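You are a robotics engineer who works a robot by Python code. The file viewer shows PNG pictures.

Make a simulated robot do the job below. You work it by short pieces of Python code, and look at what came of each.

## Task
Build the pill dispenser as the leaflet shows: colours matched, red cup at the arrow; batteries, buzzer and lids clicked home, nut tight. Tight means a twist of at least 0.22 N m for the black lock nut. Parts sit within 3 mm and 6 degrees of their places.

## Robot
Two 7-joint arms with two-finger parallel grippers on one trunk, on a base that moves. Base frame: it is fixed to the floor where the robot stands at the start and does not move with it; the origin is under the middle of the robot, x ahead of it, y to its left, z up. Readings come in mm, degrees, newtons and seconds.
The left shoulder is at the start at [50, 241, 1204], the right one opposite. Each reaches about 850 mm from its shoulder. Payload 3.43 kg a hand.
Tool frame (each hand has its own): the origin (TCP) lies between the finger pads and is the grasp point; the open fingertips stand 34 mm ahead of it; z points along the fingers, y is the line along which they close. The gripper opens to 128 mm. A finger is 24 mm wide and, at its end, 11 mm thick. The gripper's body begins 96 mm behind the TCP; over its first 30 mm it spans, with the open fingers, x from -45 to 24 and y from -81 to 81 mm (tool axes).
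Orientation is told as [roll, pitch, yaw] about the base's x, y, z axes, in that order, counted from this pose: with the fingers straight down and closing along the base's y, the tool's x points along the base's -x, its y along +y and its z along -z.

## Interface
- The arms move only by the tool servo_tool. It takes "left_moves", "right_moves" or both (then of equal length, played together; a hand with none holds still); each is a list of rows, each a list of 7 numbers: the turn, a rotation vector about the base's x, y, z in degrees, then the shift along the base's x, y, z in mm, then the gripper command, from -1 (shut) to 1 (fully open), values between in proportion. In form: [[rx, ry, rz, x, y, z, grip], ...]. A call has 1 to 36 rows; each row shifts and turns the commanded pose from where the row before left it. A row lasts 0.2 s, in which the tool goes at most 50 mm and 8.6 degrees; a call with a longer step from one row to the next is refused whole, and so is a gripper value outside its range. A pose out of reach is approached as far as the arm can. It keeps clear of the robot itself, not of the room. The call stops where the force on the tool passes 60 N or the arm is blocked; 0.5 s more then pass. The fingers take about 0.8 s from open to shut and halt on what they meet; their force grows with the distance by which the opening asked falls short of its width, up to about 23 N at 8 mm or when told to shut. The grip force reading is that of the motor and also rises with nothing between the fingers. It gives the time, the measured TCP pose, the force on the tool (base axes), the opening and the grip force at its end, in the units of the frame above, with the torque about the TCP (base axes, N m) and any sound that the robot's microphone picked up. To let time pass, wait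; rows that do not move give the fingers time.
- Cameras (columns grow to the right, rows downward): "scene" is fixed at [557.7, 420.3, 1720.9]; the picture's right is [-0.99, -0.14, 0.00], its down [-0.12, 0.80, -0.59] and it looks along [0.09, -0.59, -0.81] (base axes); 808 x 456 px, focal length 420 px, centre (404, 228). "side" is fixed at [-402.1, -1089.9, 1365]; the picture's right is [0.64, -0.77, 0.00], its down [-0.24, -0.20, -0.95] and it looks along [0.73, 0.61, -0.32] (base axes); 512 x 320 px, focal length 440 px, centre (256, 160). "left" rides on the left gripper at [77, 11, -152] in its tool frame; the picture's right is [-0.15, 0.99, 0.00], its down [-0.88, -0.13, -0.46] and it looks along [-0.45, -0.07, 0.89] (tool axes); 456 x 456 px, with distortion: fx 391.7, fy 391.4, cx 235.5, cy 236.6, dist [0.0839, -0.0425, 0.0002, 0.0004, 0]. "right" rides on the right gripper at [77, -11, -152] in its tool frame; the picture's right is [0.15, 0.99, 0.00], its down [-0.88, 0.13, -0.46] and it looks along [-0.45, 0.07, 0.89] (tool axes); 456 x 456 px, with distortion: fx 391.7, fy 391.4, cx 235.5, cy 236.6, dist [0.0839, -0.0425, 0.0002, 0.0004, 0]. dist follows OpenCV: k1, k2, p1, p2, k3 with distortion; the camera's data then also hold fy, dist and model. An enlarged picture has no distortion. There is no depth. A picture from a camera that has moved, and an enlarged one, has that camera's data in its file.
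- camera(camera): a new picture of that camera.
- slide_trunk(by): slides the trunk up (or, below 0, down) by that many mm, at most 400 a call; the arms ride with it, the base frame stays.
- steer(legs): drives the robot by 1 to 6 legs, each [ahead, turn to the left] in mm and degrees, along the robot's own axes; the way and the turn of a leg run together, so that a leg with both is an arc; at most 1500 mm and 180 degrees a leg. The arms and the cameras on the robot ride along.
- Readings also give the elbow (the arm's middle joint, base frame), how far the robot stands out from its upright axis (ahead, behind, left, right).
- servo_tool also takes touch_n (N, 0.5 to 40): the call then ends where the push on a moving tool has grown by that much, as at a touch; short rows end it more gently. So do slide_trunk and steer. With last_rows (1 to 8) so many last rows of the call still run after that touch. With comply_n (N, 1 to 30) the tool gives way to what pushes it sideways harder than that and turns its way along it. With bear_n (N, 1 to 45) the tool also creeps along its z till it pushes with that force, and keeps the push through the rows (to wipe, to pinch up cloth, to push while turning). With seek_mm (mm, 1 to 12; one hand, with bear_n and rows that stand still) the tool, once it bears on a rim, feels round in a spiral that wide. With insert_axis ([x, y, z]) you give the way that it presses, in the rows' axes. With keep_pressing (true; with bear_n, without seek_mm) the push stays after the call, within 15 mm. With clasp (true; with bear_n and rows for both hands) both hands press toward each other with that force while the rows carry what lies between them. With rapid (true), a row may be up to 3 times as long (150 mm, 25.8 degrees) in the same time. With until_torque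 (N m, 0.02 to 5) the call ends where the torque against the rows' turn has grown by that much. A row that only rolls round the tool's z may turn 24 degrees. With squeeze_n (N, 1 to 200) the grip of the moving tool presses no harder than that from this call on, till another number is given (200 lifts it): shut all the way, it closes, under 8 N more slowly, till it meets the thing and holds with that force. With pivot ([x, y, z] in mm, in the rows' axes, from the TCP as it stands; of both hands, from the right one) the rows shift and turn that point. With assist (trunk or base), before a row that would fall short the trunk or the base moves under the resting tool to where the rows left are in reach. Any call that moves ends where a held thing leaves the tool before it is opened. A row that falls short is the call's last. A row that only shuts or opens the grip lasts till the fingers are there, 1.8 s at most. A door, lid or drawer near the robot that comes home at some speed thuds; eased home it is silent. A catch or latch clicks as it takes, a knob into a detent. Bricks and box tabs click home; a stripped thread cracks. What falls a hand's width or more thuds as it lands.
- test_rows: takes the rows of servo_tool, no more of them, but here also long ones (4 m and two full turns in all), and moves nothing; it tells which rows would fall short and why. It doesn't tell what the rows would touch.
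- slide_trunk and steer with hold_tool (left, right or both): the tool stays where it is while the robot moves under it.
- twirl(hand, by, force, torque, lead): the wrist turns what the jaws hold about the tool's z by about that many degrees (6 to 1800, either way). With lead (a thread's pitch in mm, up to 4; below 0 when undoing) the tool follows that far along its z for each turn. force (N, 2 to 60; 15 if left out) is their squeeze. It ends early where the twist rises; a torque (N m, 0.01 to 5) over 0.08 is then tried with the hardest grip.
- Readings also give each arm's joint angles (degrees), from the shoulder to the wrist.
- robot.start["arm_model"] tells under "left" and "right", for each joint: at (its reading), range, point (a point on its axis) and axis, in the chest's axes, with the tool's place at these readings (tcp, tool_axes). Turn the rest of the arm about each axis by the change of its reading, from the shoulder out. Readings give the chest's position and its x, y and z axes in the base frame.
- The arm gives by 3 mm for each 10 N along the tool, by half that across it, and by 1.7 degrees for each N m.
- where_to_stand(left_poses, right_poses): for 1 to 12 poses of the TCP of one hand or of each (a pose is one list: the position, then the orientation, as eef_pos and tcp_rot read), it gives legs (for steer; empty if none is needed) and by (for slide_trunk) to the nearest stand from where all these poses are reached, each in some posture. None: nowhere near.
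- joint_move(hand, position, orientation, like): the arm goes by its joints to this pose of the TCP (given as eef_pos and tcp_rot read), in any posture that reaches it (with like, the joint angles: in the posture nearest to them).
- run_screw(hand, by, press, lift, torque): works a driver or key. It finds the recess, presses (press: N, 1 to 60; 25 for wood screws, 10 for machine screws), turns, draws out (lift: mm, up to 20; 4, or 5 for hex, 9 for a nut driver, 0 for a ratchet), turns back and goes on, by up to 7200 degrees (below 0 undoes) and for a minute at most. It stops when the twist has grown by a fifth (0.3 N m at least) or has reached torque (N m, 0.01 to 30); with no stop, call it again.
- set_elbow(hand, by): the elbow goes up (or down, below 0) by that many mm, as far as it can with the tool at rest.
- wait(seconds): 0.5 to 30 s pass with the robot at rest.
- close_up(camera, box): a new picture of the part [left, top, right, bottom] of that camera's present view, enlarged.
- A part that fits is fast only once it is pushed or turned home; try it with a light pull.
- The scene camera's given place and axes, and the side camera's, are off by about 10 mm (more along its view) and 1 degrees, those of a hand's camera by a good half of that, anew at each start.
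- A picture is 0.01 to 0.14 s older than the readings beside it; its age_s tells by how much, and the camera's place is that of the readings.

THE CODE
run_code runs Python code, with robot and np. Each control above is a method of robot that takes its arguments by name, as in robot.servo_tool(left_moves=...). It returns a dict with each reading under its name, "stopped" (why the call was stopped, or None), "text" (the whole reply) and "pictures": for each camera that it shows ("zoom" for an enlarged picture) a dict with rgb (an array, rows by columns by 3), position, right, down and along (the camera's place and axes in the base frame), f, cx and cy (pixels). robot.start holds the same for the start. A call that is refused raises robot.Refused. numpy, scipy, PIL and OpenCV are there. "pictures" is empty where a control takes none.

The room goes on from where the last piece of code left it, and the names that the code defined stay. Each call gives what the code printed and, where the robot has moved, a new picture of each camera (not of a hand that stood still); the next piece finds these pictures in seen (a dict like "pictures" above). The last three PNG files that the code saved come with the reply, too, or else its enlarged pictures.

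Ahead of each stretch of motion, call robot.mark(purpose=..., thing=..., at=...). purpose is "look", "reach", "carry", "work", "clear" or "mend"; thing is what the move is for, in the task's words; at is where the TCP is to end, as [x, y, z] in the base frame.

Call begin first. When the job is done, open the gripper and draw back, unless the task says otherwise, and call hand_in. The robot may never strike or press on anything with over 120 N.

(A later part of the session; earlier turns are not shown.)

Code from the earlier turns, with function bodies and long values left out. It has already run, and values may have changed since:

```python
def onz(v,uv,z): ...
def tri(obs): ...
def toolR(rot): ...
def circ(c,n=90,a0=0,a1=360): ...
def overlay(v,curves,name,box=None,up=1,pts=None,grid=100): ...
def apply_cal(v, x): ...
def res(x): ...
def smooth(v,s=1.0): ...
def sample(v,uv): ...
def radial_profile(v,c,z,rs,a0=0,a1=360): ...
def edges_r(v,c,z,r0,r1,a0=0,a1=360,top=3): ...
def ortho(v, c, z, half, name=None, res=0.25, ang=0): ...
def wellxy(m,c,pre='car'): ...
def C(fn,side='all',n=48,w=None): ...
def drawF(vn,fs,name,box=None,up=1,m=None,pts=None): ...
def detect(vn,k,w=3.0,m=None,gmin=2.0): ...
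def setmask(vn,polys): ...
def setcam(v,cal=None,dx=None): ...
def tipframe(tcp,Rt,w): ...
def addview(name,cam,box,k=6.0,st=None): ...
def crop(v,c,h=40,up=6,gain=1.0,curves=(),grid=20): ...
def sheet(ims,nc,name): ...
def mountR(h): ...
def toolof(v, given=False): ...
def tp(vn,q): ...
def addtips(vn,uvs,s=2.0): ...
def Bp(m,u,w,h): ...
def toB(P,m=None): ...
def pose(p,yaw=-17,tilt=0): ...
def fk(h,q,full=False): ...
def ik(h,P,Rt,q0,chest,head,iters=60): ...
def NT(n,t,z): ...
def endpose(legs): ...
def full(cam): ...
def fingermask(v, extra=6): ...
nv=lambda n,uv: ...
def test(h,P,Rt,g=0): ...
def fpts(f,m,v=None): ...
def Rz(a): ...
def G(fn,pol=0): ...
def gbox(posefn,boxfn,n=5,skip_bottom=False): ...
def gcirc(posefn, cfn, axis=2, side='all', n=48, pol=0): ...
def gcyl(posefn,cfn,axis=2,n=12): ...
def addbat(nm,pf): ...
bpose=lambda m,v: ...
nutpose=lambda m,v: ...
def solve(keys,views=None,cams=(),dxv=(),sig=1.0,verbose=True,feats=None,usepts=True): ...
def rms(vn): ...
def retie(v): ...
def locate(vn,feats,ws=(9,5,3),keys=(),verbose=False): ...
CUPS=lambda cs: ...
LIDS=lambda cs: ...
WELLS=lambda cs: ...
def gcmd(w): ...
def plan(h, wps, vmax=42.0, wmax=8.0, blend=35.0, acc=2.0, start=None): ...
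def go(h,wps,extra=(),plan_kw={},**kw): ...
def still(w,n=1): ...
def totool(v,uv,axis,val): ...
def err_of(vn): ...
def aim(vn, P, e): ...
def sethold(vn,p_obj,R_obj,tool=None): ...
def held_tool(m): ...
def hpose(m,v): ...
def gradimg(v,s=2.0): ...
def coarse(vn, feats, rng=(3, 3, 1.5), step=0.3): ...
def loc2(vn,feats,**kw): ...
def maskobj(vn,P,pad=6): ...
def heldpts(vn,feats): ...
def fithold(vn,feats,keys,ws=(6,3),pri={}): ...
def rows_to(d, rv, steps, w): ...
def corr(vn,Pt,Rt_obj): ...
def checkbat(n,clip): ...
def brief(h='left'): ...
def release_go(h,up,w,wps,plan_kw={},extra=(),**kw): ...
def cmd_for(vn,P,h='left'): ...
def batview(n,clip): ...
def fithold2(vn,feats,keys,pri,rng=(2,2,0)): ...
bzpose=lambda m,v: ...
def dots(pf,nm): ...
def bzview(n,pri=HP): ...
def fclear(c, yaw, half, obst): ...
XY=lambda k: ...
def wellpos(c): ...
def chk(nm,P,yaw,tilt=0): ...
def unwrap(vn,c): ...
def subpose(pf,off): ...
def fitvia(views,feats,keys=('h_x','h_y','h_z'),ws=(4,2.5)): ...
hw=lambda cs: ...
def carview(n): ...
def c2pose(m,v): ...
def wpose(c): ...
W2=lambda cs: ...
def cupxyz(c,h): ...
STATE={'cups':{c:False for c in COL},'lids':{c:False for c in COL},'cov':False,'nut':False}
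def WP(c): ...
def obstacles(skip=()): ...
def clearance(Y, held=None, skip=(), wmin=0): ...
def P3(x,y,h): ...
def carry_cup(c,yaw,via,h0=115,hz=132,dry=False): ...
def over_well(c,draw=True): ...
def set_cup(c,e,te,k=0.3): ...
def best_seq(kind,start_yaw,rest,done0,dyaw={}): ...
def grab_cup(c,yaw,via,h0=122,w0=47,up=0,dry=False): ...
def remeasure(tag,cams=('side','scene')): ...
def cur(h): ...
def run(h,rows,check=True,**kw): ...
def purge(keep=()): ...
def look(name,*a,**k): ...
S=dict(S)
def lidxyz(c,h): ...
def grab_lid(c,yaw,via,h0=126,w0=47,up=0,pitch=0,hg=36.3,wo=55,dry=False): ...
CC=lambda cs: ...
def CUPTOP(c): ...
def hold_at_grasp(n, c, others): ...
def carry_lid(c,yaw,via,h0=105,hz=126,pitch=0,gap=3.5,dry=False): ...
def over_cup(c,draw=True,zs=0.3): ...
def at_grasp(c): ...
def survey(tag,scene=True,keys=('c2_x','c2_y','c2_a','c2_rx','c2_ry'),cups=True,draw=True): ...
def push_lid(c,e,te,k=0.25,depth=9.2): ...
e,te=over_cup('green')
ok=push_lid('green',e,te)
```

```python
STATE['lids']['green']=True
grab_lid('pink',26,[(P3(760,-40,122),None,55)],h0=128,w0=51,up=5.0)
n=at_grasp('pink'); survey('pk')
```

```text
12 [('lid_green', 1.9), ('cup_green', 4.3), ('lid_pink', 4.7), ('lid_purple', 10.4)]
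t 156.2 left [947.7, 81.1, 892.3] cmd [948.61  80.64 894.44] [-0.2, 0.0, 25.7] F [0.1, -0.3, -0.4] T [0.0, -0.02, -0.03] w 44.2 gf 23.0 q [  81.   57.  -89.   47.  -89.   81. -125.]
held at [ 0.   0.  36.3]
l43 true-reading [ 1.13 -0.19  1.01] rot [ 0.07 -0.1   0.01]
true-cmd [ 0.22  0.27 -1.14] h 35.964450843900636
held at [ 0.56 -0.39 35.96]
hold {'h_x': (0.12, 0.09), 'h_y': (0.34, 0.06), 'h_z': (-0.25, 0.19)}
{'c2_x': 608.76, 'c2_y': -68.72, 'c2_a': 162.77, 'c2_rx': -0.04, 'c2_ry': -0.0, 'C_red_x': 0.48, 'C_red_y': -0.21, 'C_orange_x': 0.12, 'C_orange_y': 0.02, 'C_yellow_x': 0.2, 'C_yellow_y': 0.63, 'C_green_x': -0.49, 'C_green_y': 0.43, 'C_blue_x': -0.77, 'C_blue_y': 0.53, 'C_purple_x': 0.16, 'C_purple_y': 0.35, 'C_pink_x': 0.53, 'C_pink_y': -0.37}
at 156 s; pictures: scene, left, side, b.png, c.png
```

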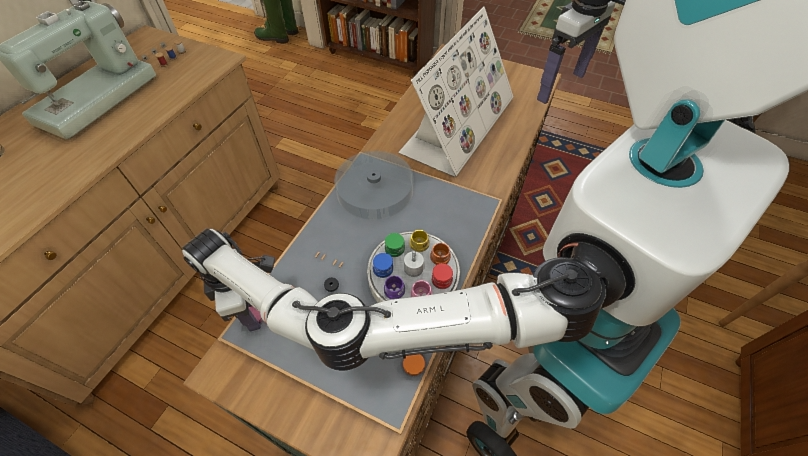

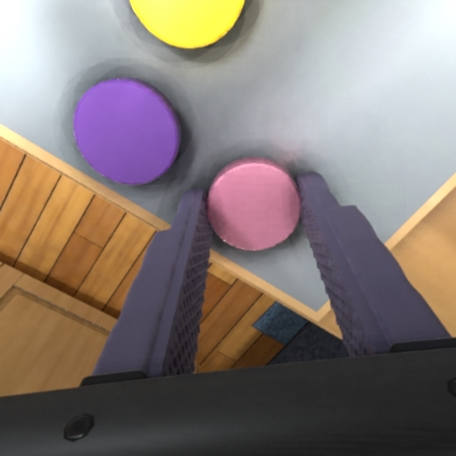

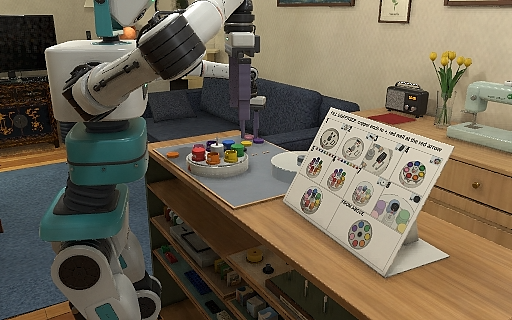

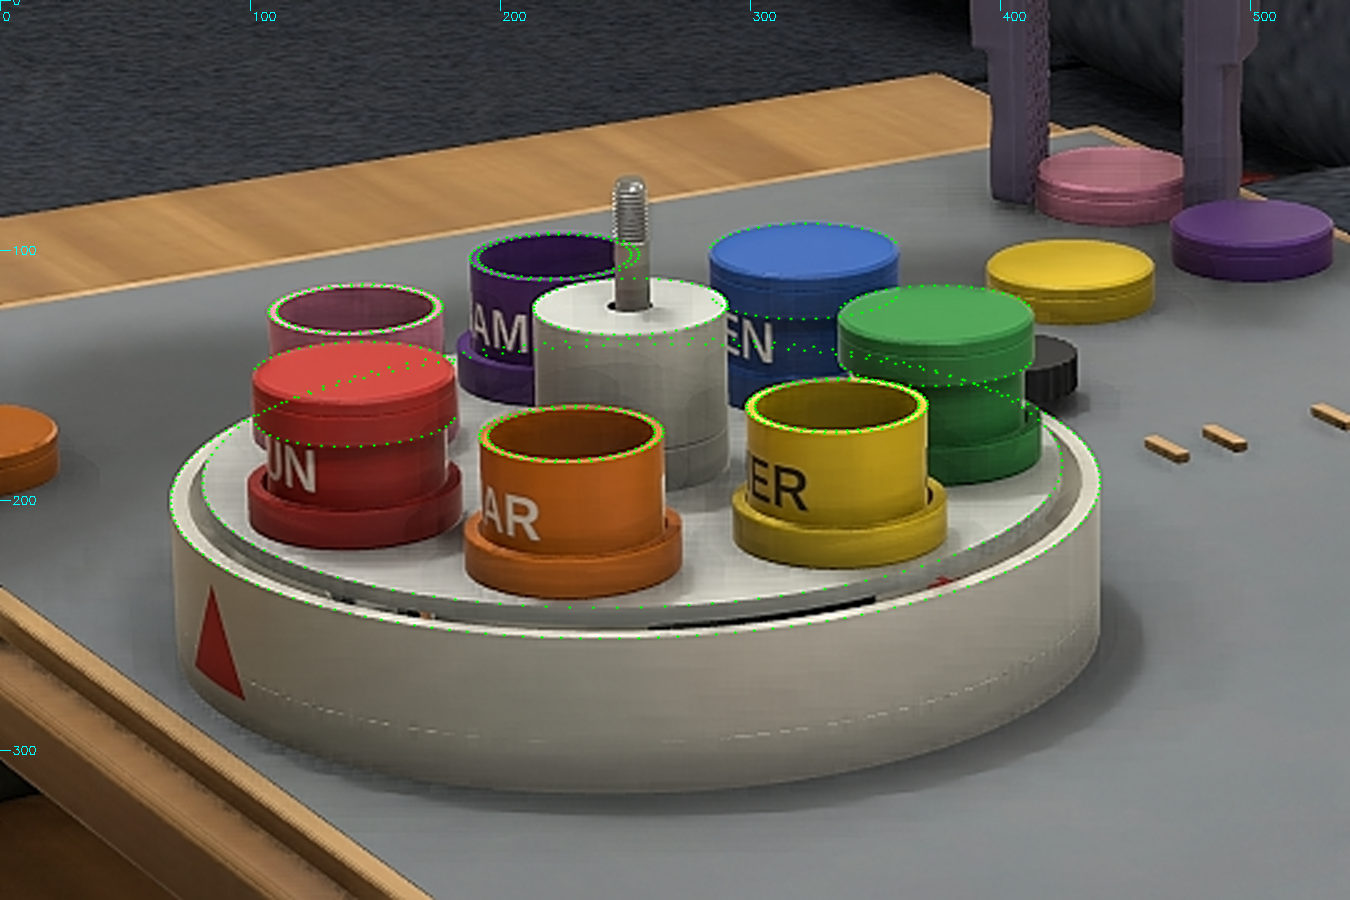

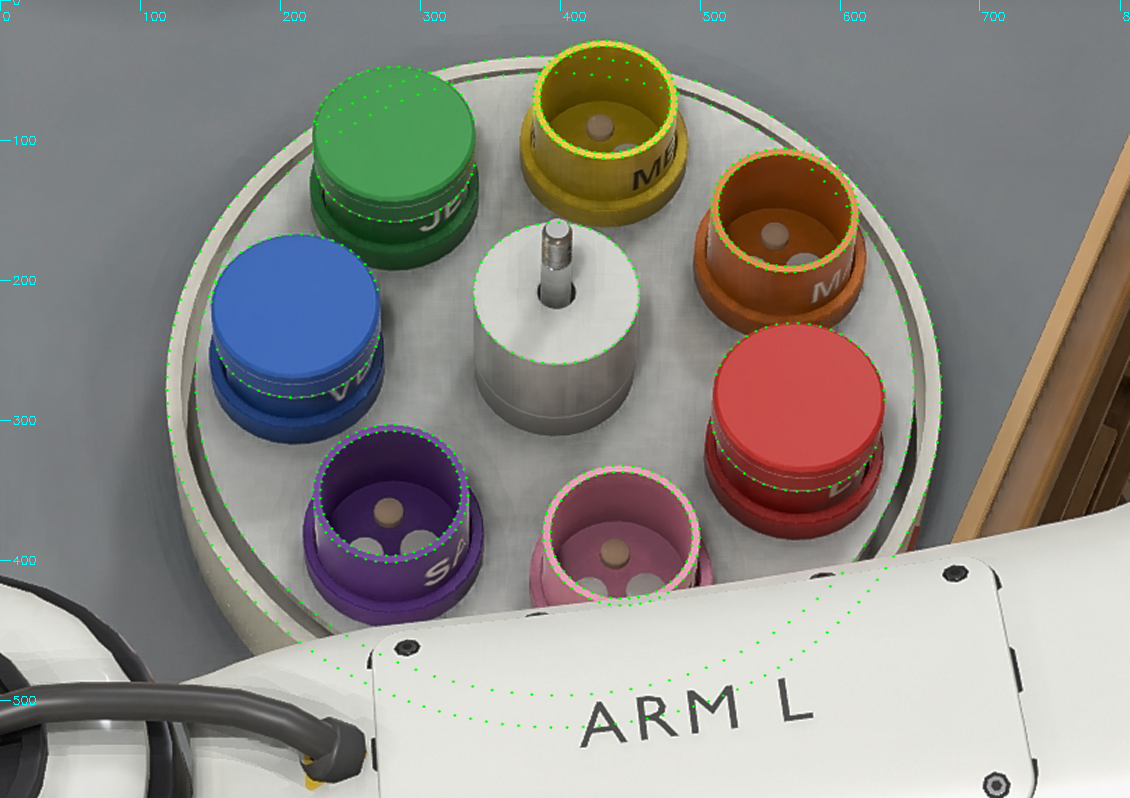

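```python
carry_lid('pink',21,[(P3(680,25,125),None,0)],h0=90)
e,te=over_cup('pink')
```

```text
14 [('cup_pink', 6.1), ('lid_purple', 12.8), ('hub', 15.7), ('lid_red', 17.1)]
t 159.5 left [583.1, -3.1, 965.8] cmd [584.44  -3.19 967.46] [-0.2, 0.1, 21.1] F [0.3, 0.5, -0.5] T [0.02, 0.01, 0.01] w 44.2 gf 23.0 q [ 90.  74. -90. 140. -90.  90. -53.]
l44 true-reading [ 0.05 -0.08  0.44] rot [-0.07 -0.04 -0.16]
hold {'h_x': (0.34, 0.08), 'h_y': (0.41, 0.05), 'h_z': (-0.56, 0.17)}
pink lid - rim [-1.51  0.21  3.38] lean [0.16 0.17] true-cmd [-1.29  0.01 -1.22]
at 160 s; pictures: scene, left, side, a.png, b.png
```

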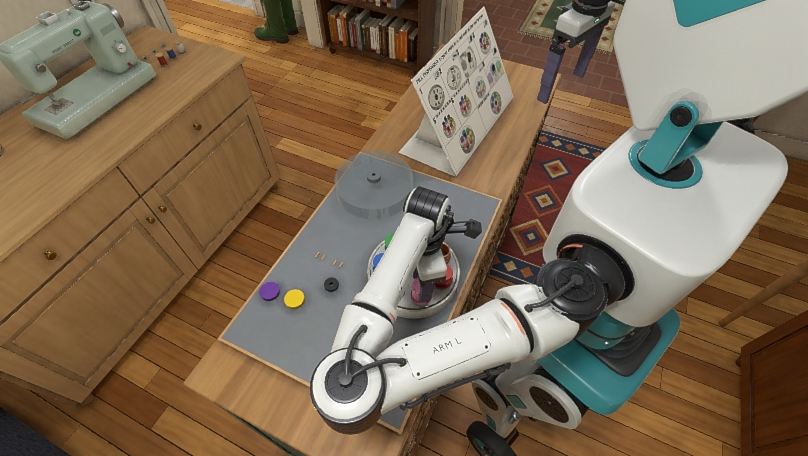

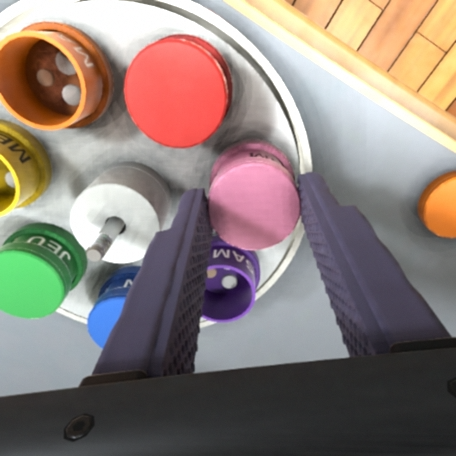

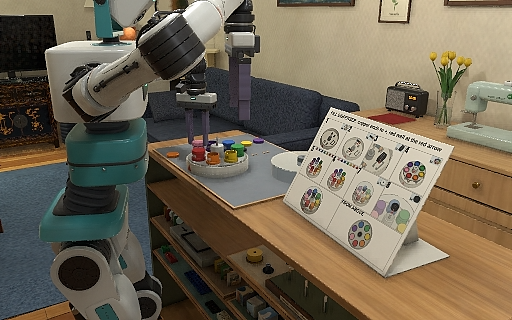

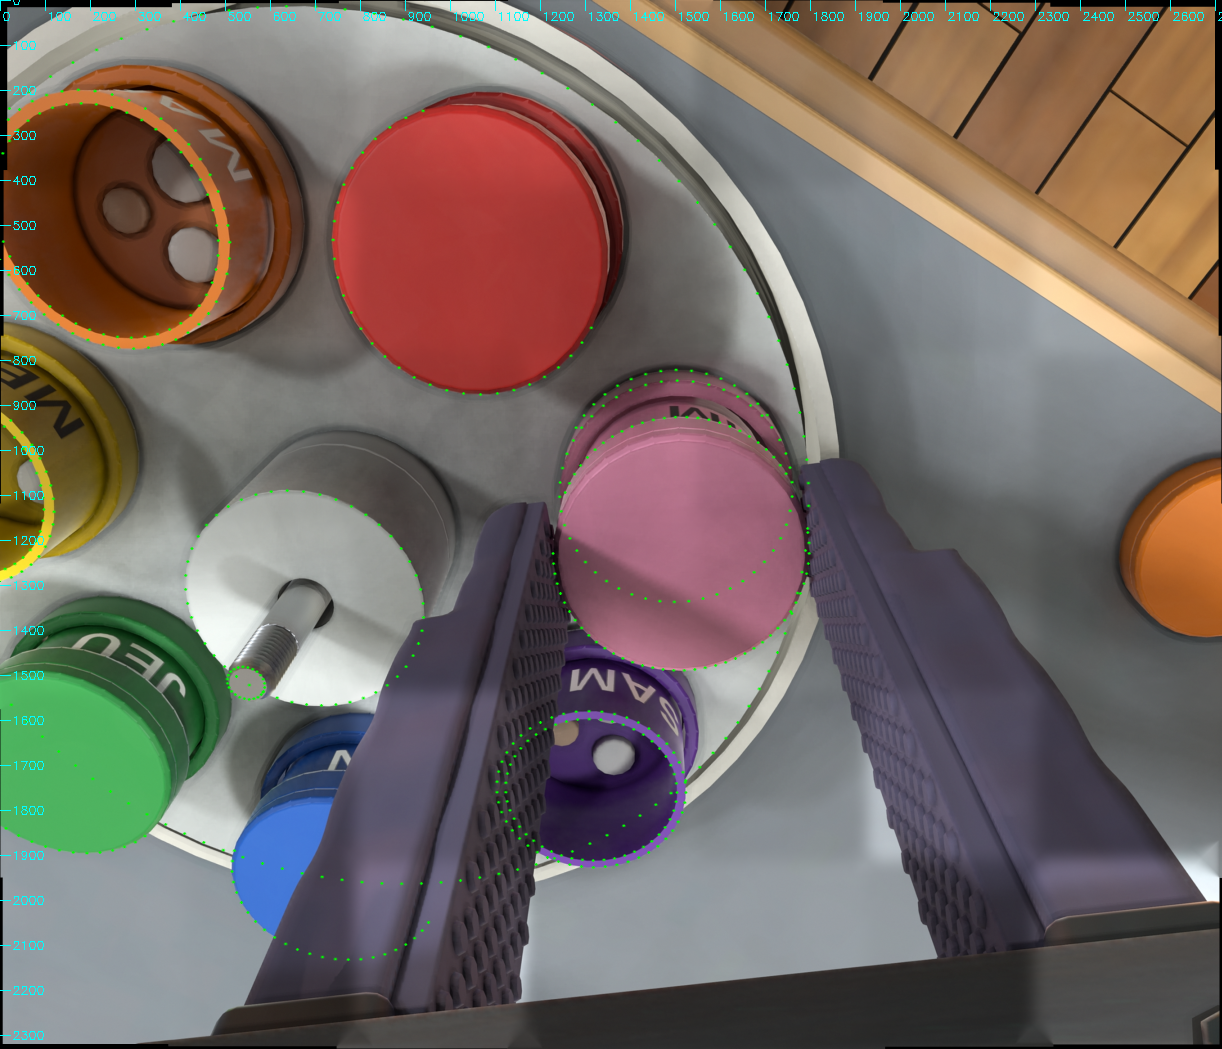

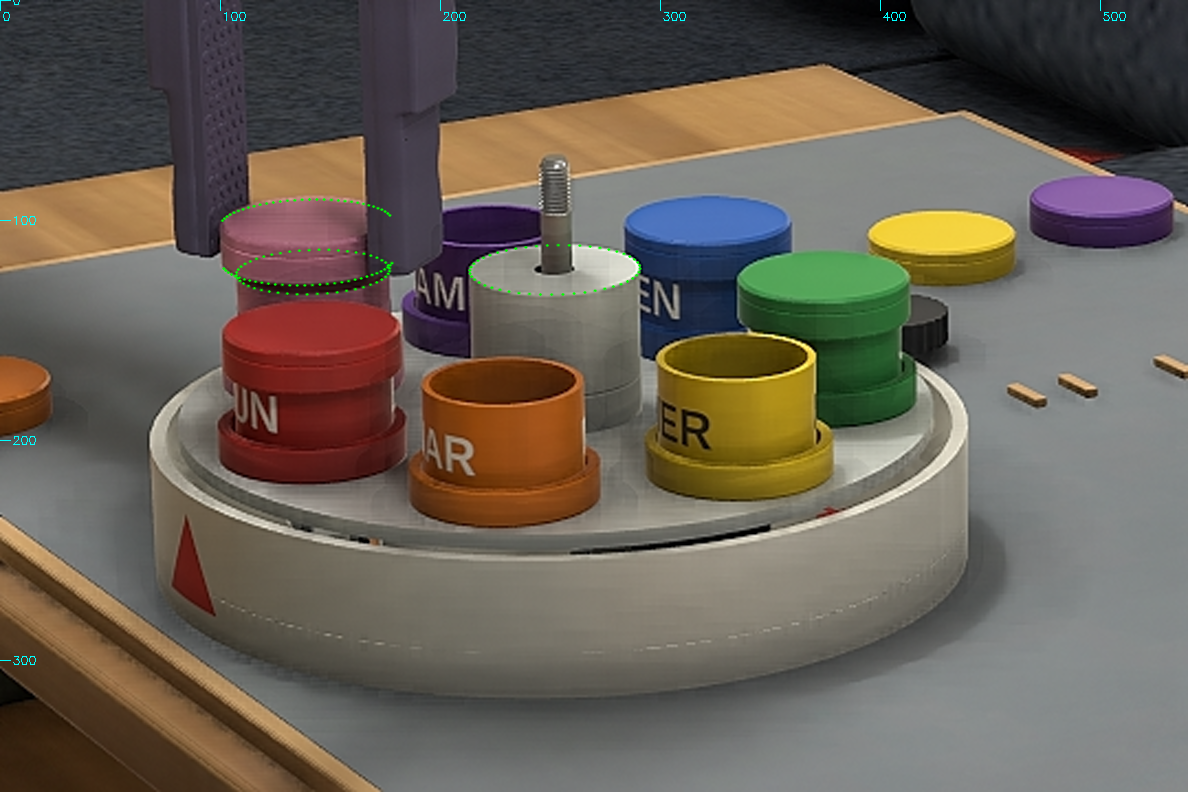

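```python
ok=push_lid('pink',e,te,depth=11.0); print(ok)
if ok: STATE['lids']['pink']=True
v=addview('sg2','side',[175,125,265,185]); drawF('sg2',['Lt_pink','Lb_pink','Hub'],'b.png',None,2.2)
```

```text
t 162.2 left [584.7, -3.8, 954.3] cmd [585.63  -3.31 954.3 ] [-0.2, 0.1, 21.1] F [-0.2, 0.4, 2.1] T [-0.03, 0.01, -0.03] w 44.2 gf 22.9 q [ 88.  74. -91. 140. -92.  89. -53.]
  >> heard: snap
  >> stopped in row 10 (left hand): the force on the tool changed by as much as was asked; the commanded pose now lies on the row's line, as far along as the tool got
True
at 162 s; pictures: scene, left, side, b.png
```

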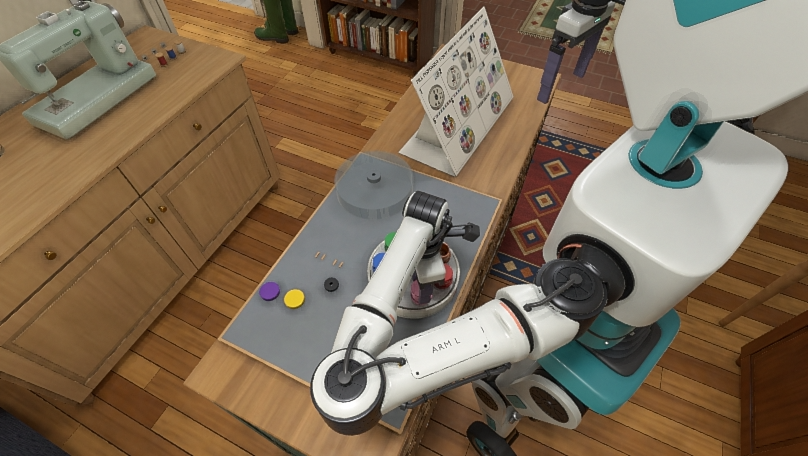

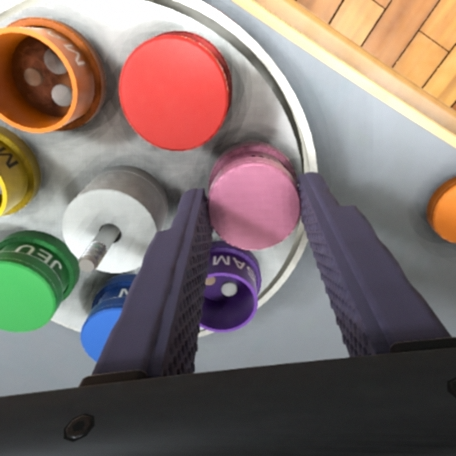

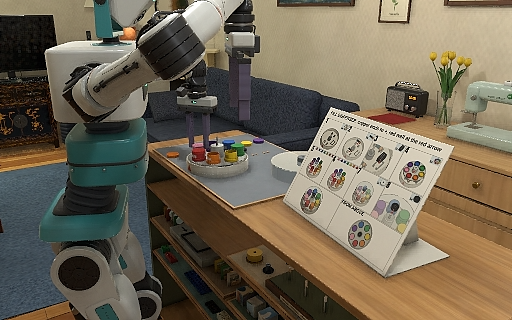

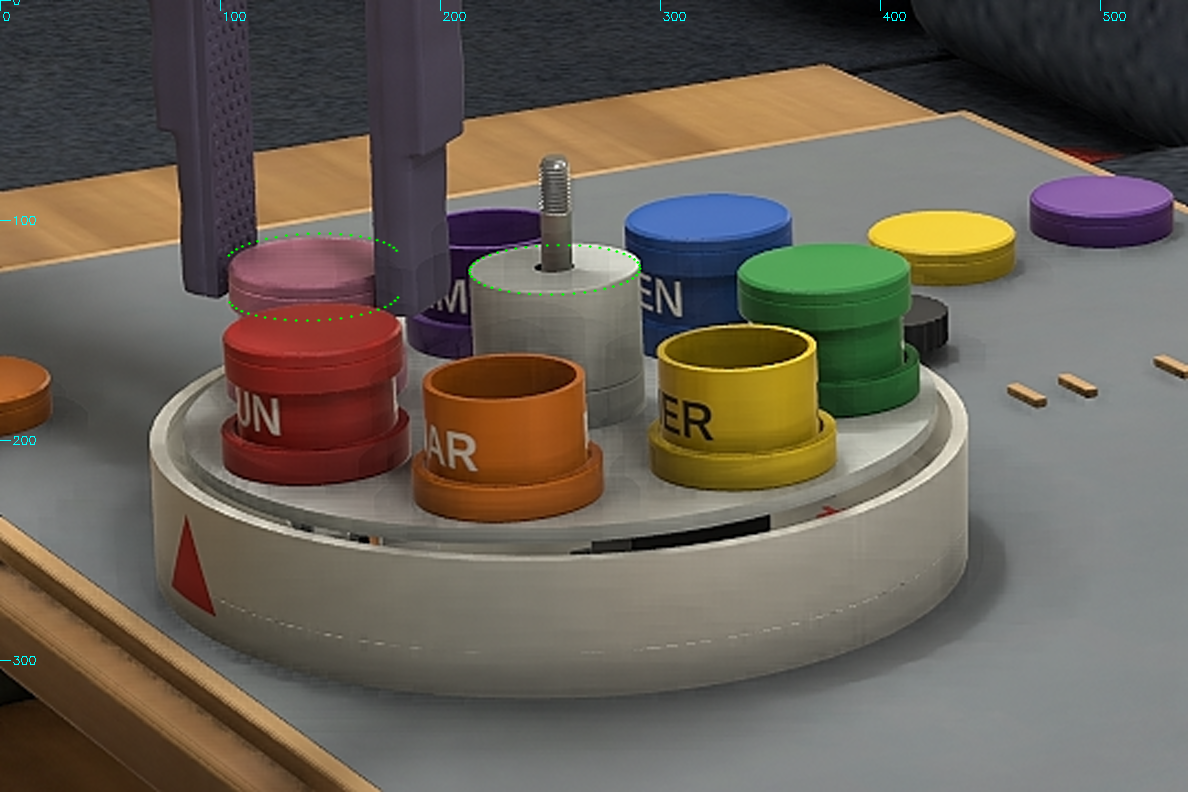

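```python
grab_lid('yellow',-5,[(P3(700,25,124),[0,0,12],55)],h0=128,w0=51,up=2.5,dry=True)
grab_lid('yellow',-5,[(P3(700,25,124),[0,0,12],55)],h0=128,w0=51,up=2.5)
n=at_grasp('yellow'); survey('ye')
```

```text
11 [('lid_pink', 2.5), ('lid_yellow', 4.7), ('cup_pink', 4.9), ('hub', 11.7)]
every row is in reach
11 [('lid_pink', 2.5), ('lid_yellow', 4.7), ('cup_pink', 4.9), ('hub', 11.7)]
t 166.5 left [868.9, 29.5, 896.1] cmd [869.78  28.45 894.44] [0.1, -0.3, -5.0] F [-1.5, -0.5, 0.1] T [0.02, -0.02, -0.03] w 44.2 gf 23.0 q [  82.   64.  -91.   76.  -92.   81. -134.]
held at [ 0.   0.  36.3]
l45 true-reading [ 0.69 -0.52 -0.89] rot [-0.02 -0.04 -0.02]
true-cmd [-0.19  0.53  0.77] h 37.8687693777689
held at [-0.05 -0.96 37.87]
hold {'h_x': (0.68, 0.08), 'h_y': (0.97, 0.05), 'h_z': (-0.42, 0.18)}
{'c2_x': 609.23, 'c2_y': -69.75, 'c2_a': 162.68, 'c2_rx': -0.04, 'c2_ry': 0.0, 'C_red_x': 0.46, 'C_red_y': -0.13, 'C_orange_x': 0.12, 'C_orange_y': 0.01, 'C_yellow_x': 0.12, 'C_yellow_y': 0.71, 'C_green_x': -0.43, 'C_green_y': 0.39, 'C_blue_x': -0.77, 'C_blue_y': 0.6, 'C_purple_x': 0.17, 'C_purple_y': 0.33, 'C_pink_x': 0.55, 'C_pink_y': -0.15}
at 167 s; pictures: scene, left, side, b.png, c.png
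```

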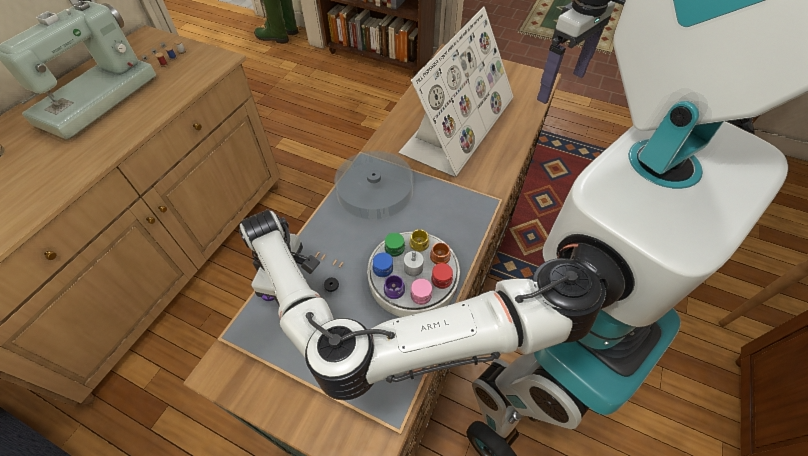

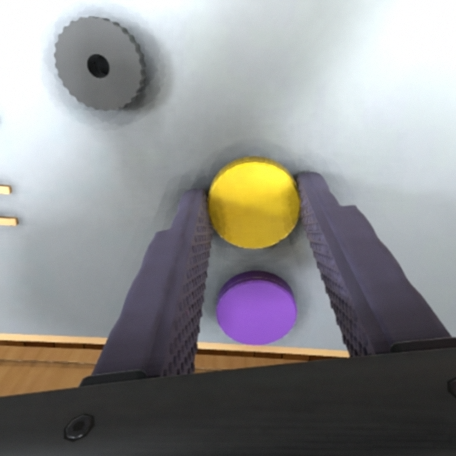

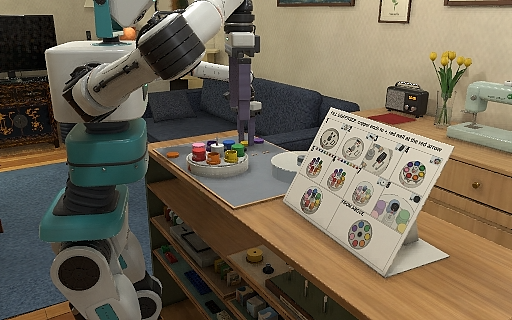

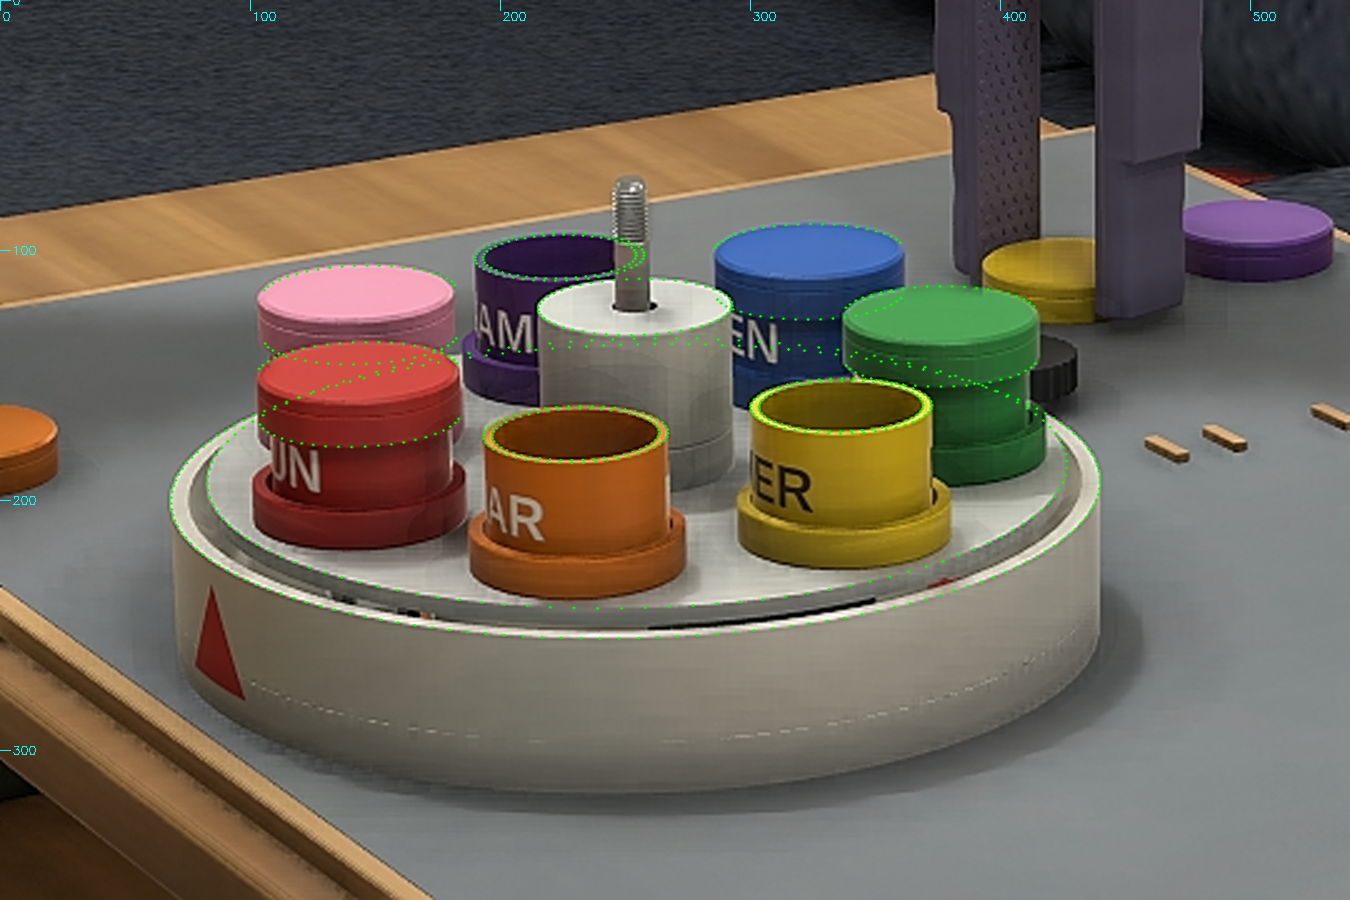

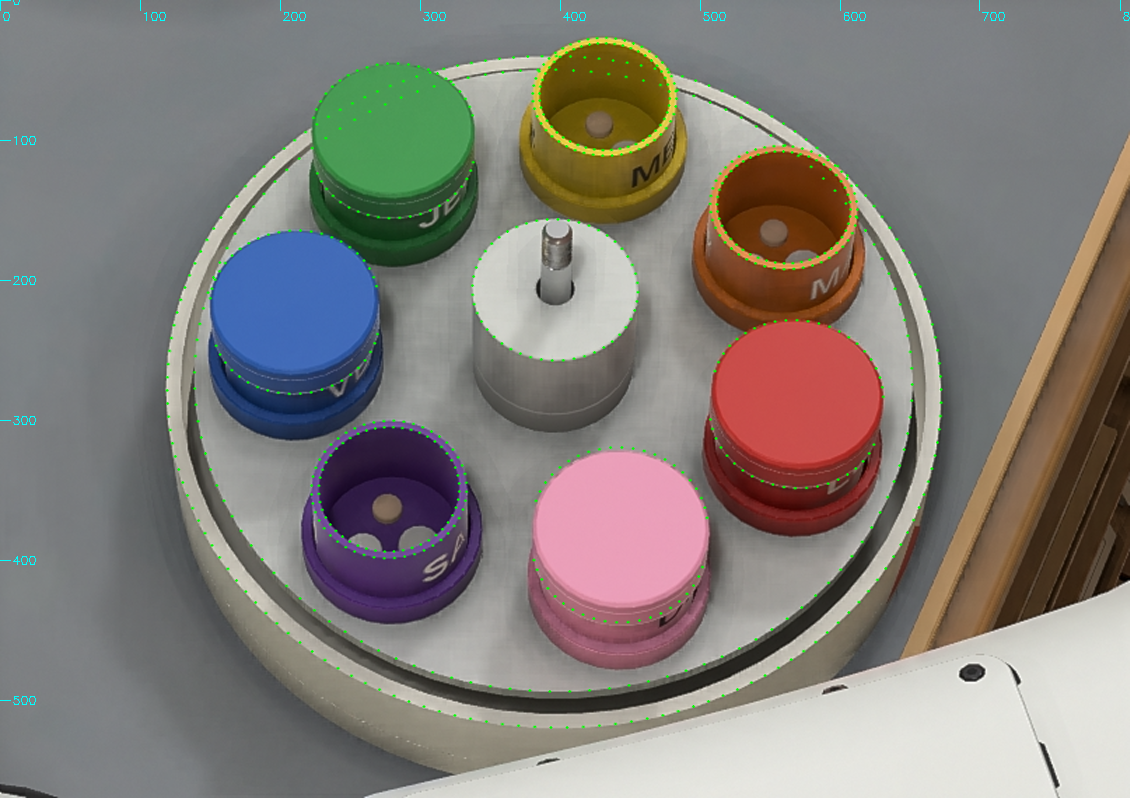

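```python
carry_lid('yellow',-5,[(P3(680,-122,128),None,0)],h0=100,hz=128,dry=True)
carry_lid('yellow',-5,[(P3(680,-122,128),None,0)],h0=100,hz=128)
e,te=over_cup('yellow')
```

```text
13 [('cup_yellow', 6.2), ('lid_blue', 12.5), ('lid_green', 12.9), ('hub', 14.2)]
every row is in reach
13 [('cup_yellow', 6.2), ('lid_blue', 12.5), ('lid_green', 12.9), ('hub', 14.2)]
t 169.7 left [604.2, -138.6, 970.7] cmd [ 604.54 -138.5   969.29] [0.1, -0.3, -4.9] F [0.6, -0.8, -0.2] T [-0.01, -0.02, 0.0] w 44.2 gf 23.1 q [ 90.  46. -89. 117. -90.  91. -74.]
l46 true-reading [ 0.26 -0.28 -0.61] rot [-0.04  0.04 -0.17]
hold {'h_x': (0.83, 0.08), 'h_y': (1.06, 0.05), 'h_z': (-0.61, 0.18)}
yellow lid - rim [-0.05  0.13  5.29] lean [0.08 0.02] true-cmd [-0.07 -0.39  0.8 ]
at 170 s; pictures: scene, left, side, a.png, b.png
```

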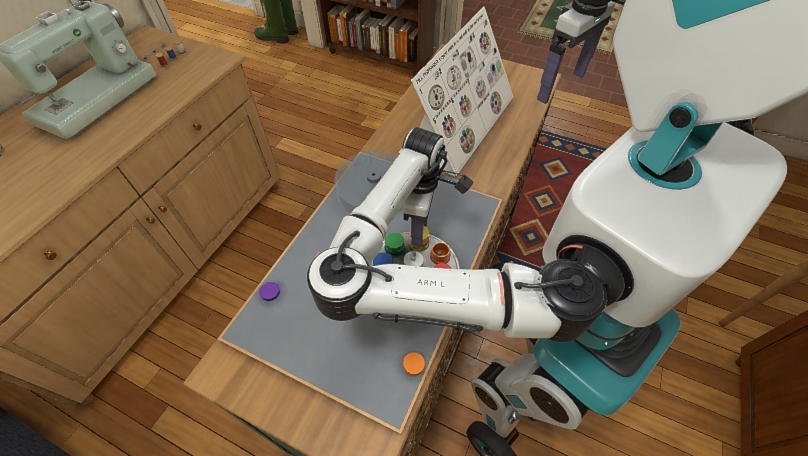

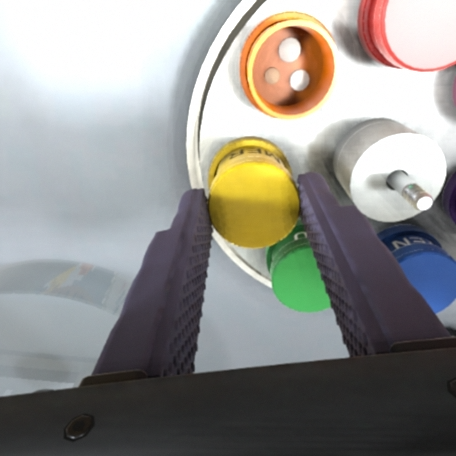

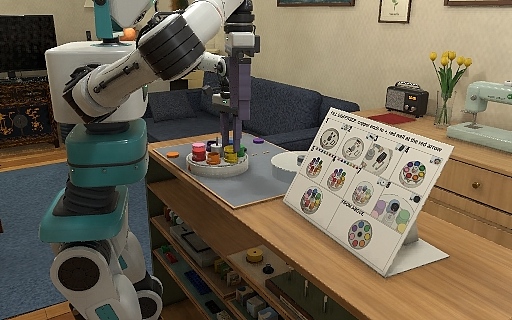

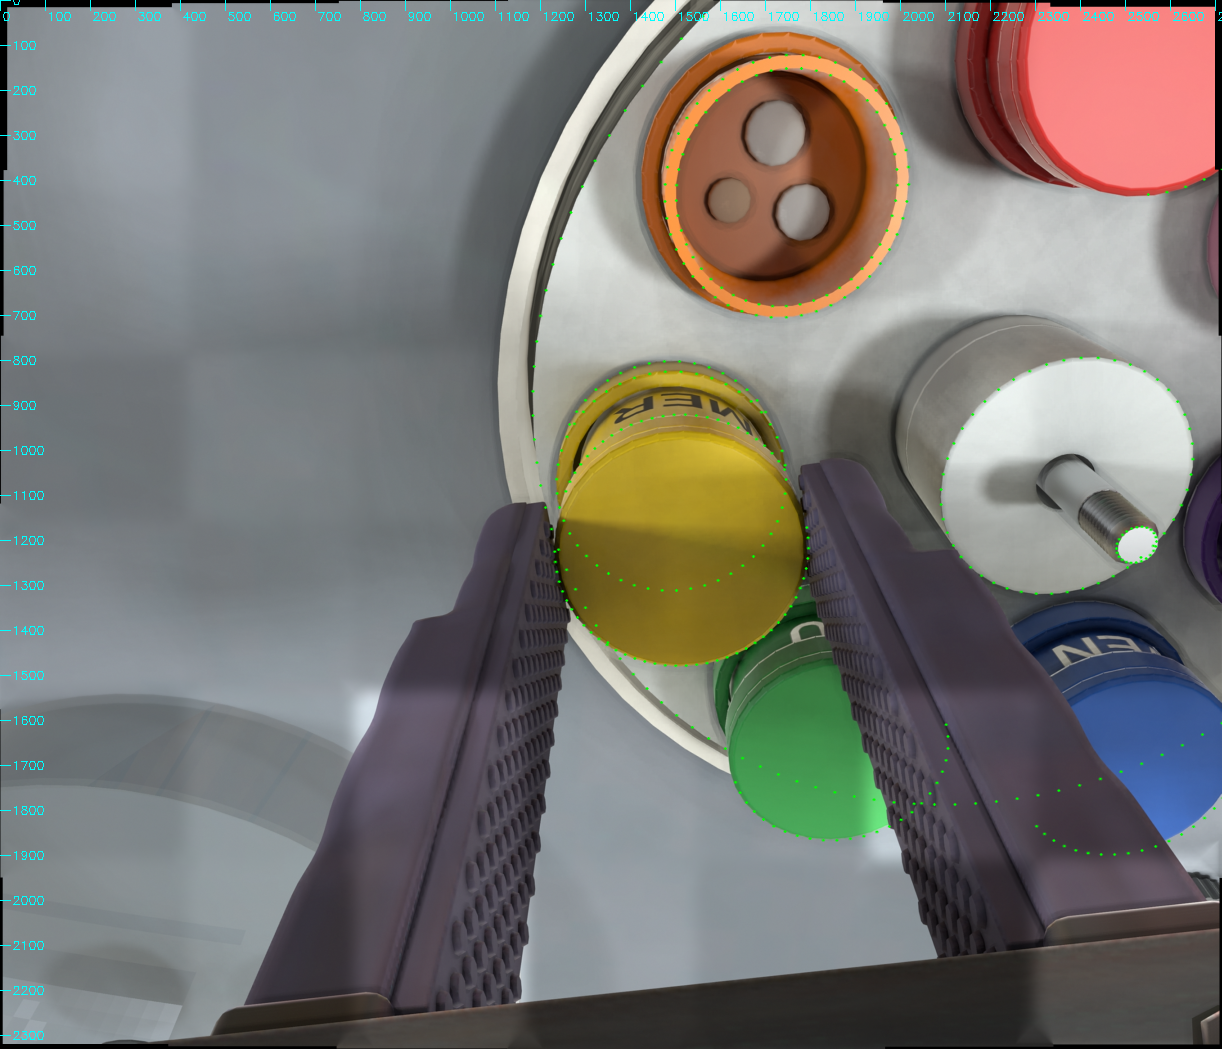

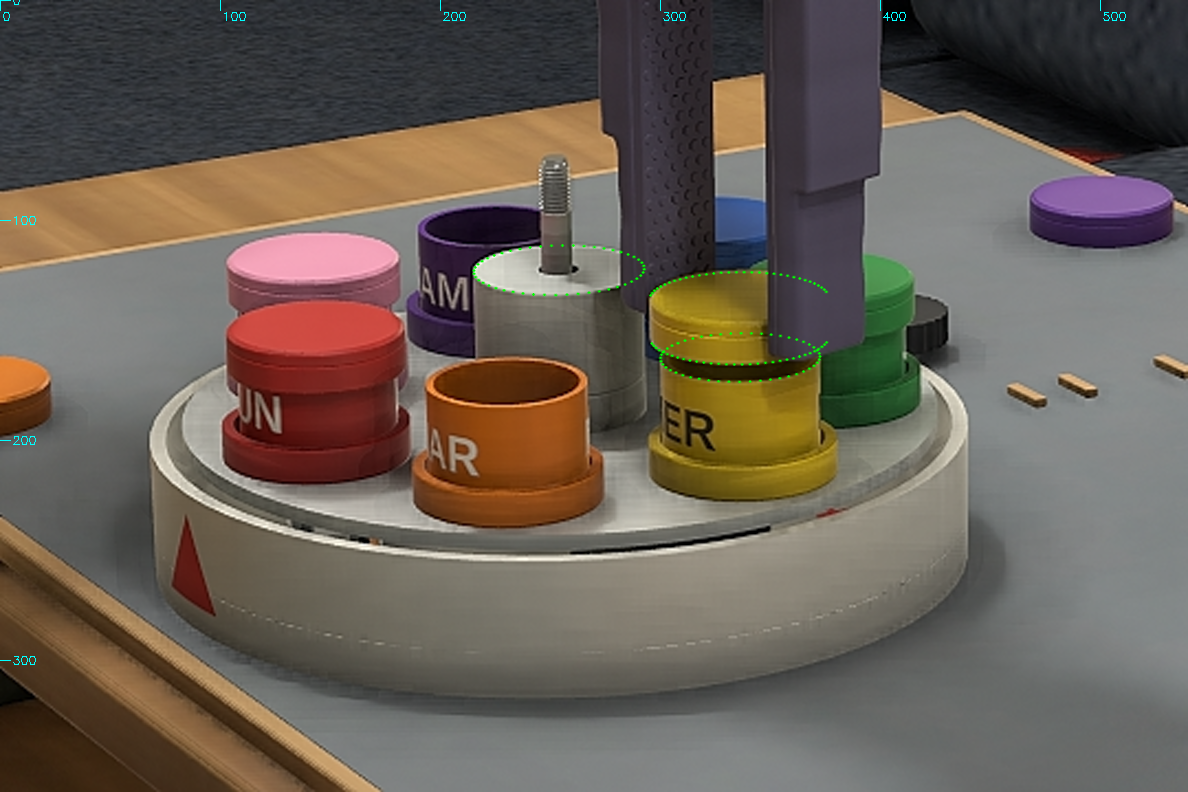

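```python
ok=push_lid('yellow',e,te,depth=11.5); print(ok)
if ok: STATE['lids']['yellow']=True
v=addview('sg2','side',[175,125,265,185]); drawF('sg2',['Lt_yellow','Lb_yellow','Hub'],'b.png',None,2.2)
```

```text
t 172.5 left [603.9, -138.3, 957.6] cmd [ 604.56 -138.63  957.6 ] [0.1, -0.3, -5.0] F [0.7, 1.0, 1.4] T [0.05, 0.01, -0.01] w 44.2 gf 23.0 q [ 89.  46. -90. 117. -91.  90. -74.]
  >> heard: snap
  >> stopped in row 11 (left hand): the force on the tool changed by as much as was asked; the commanded pose now lies on the row's line, as far along as the tool got
True
at 172 s; pictures: scene, left, side, b.png
```

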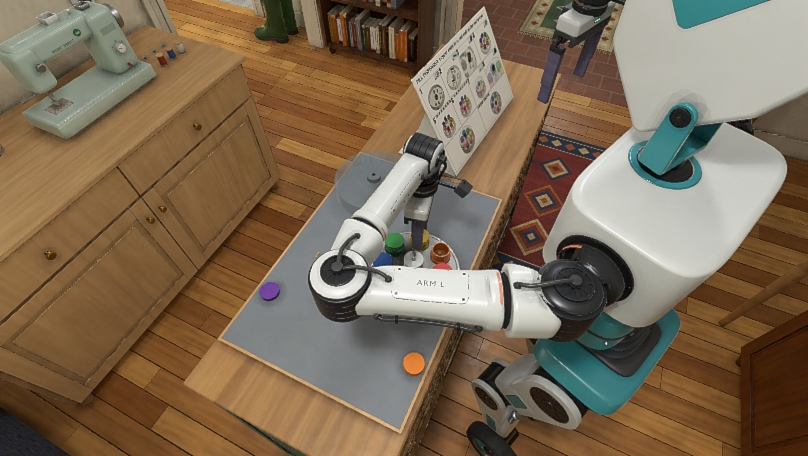

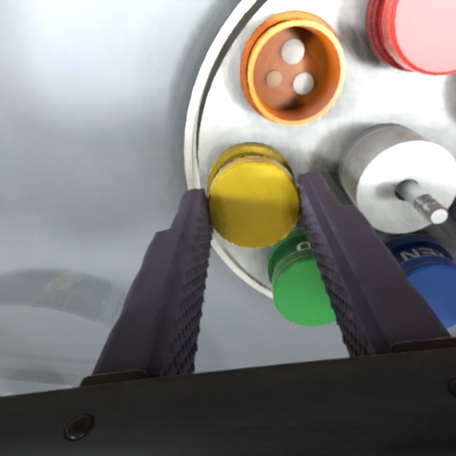

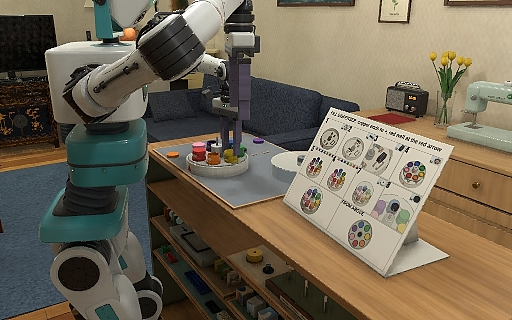

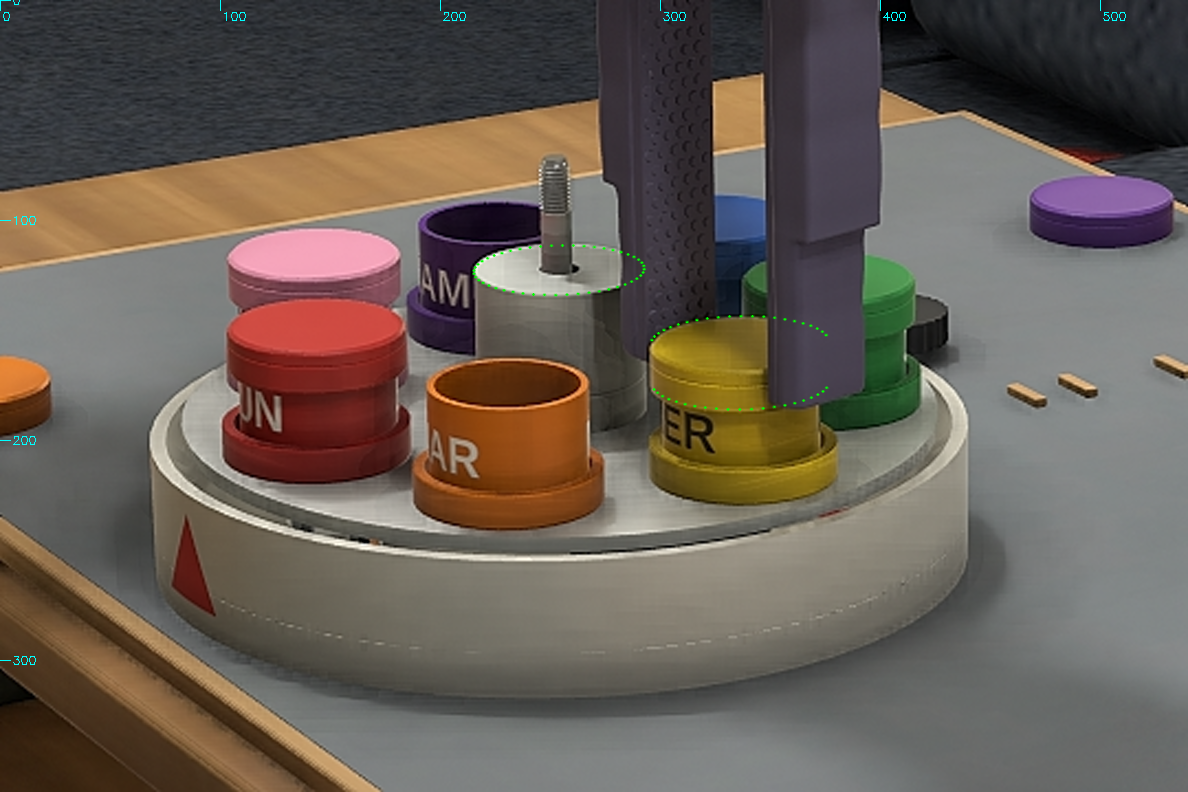

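```python
grab_lid('purple',-10,[(P3(720,-95,126),[0,0,-6],55)],h0=132,w0=51,up=1.0,dry=True)
grab_lid('purple',-10,[(P3(720,-95,126),[0,0,-6],55)],h0=132,w0=51,up=1.0)
n=at_grasp('purple'); survey('pu')
```

```text
13 [('lid_yellow', 2.1), ('cup_yellow', 4.5), ('lid_purple', 4.7), ('hub', 10.7)]
every row is in reach
13 [('lid_yellow', 2.1), ('cup_yellow', 4.5), ('lid_purple', 4.7), ('hub', 10.7)]
t 177.4 left [932.6, 17.5, 894.1] cmd [932.44  17.1  894.44] [-0.1, -0.2, -10.1] F [0.1, 0.3, -0.4] T [0.01, 0.04, -0.01] w 43.5 gf 23.3 q [  81.   52.  -88.   51.  -91.   82. -152.]
held at [ 0.   0.  36.3]
few landmarks
true-cmd [ 0.07 -0.08 -0.62] h 36.48348376854699
held at [ 0.14 -0.3  36.48]
hold {'h_x': (-0.26, 0.09), 'h_y': (0.4, 0.06), 'h_z': (-0.31, 0.2)}
{'c2_x': 609.25, 'c2_y': -69.71, 'c2_a': 162.67, 'c2_rx': 0.01, 'c2_ry': 0.0, 'C_red_x': 0.45, 'C_red_y': -0.12, 'C_orange_x': 0.11, 'C_orange_y': 0.04, 'C_yellow_x': 0.11, 'C_yellow_y': 1.03, 'C_green_x': -0.41, 'C_green_y': 0.38, 'C_blue_x': -0.78, 'C_blue_y': 0.61, 'C_purple_x': 0.17, 'C_purple_y': 0.35, 'C_pink_x': 0.56, 'C_pink_y': 0.13}
at 177 s; pictures: scene, left, side, b.png, c.png
```

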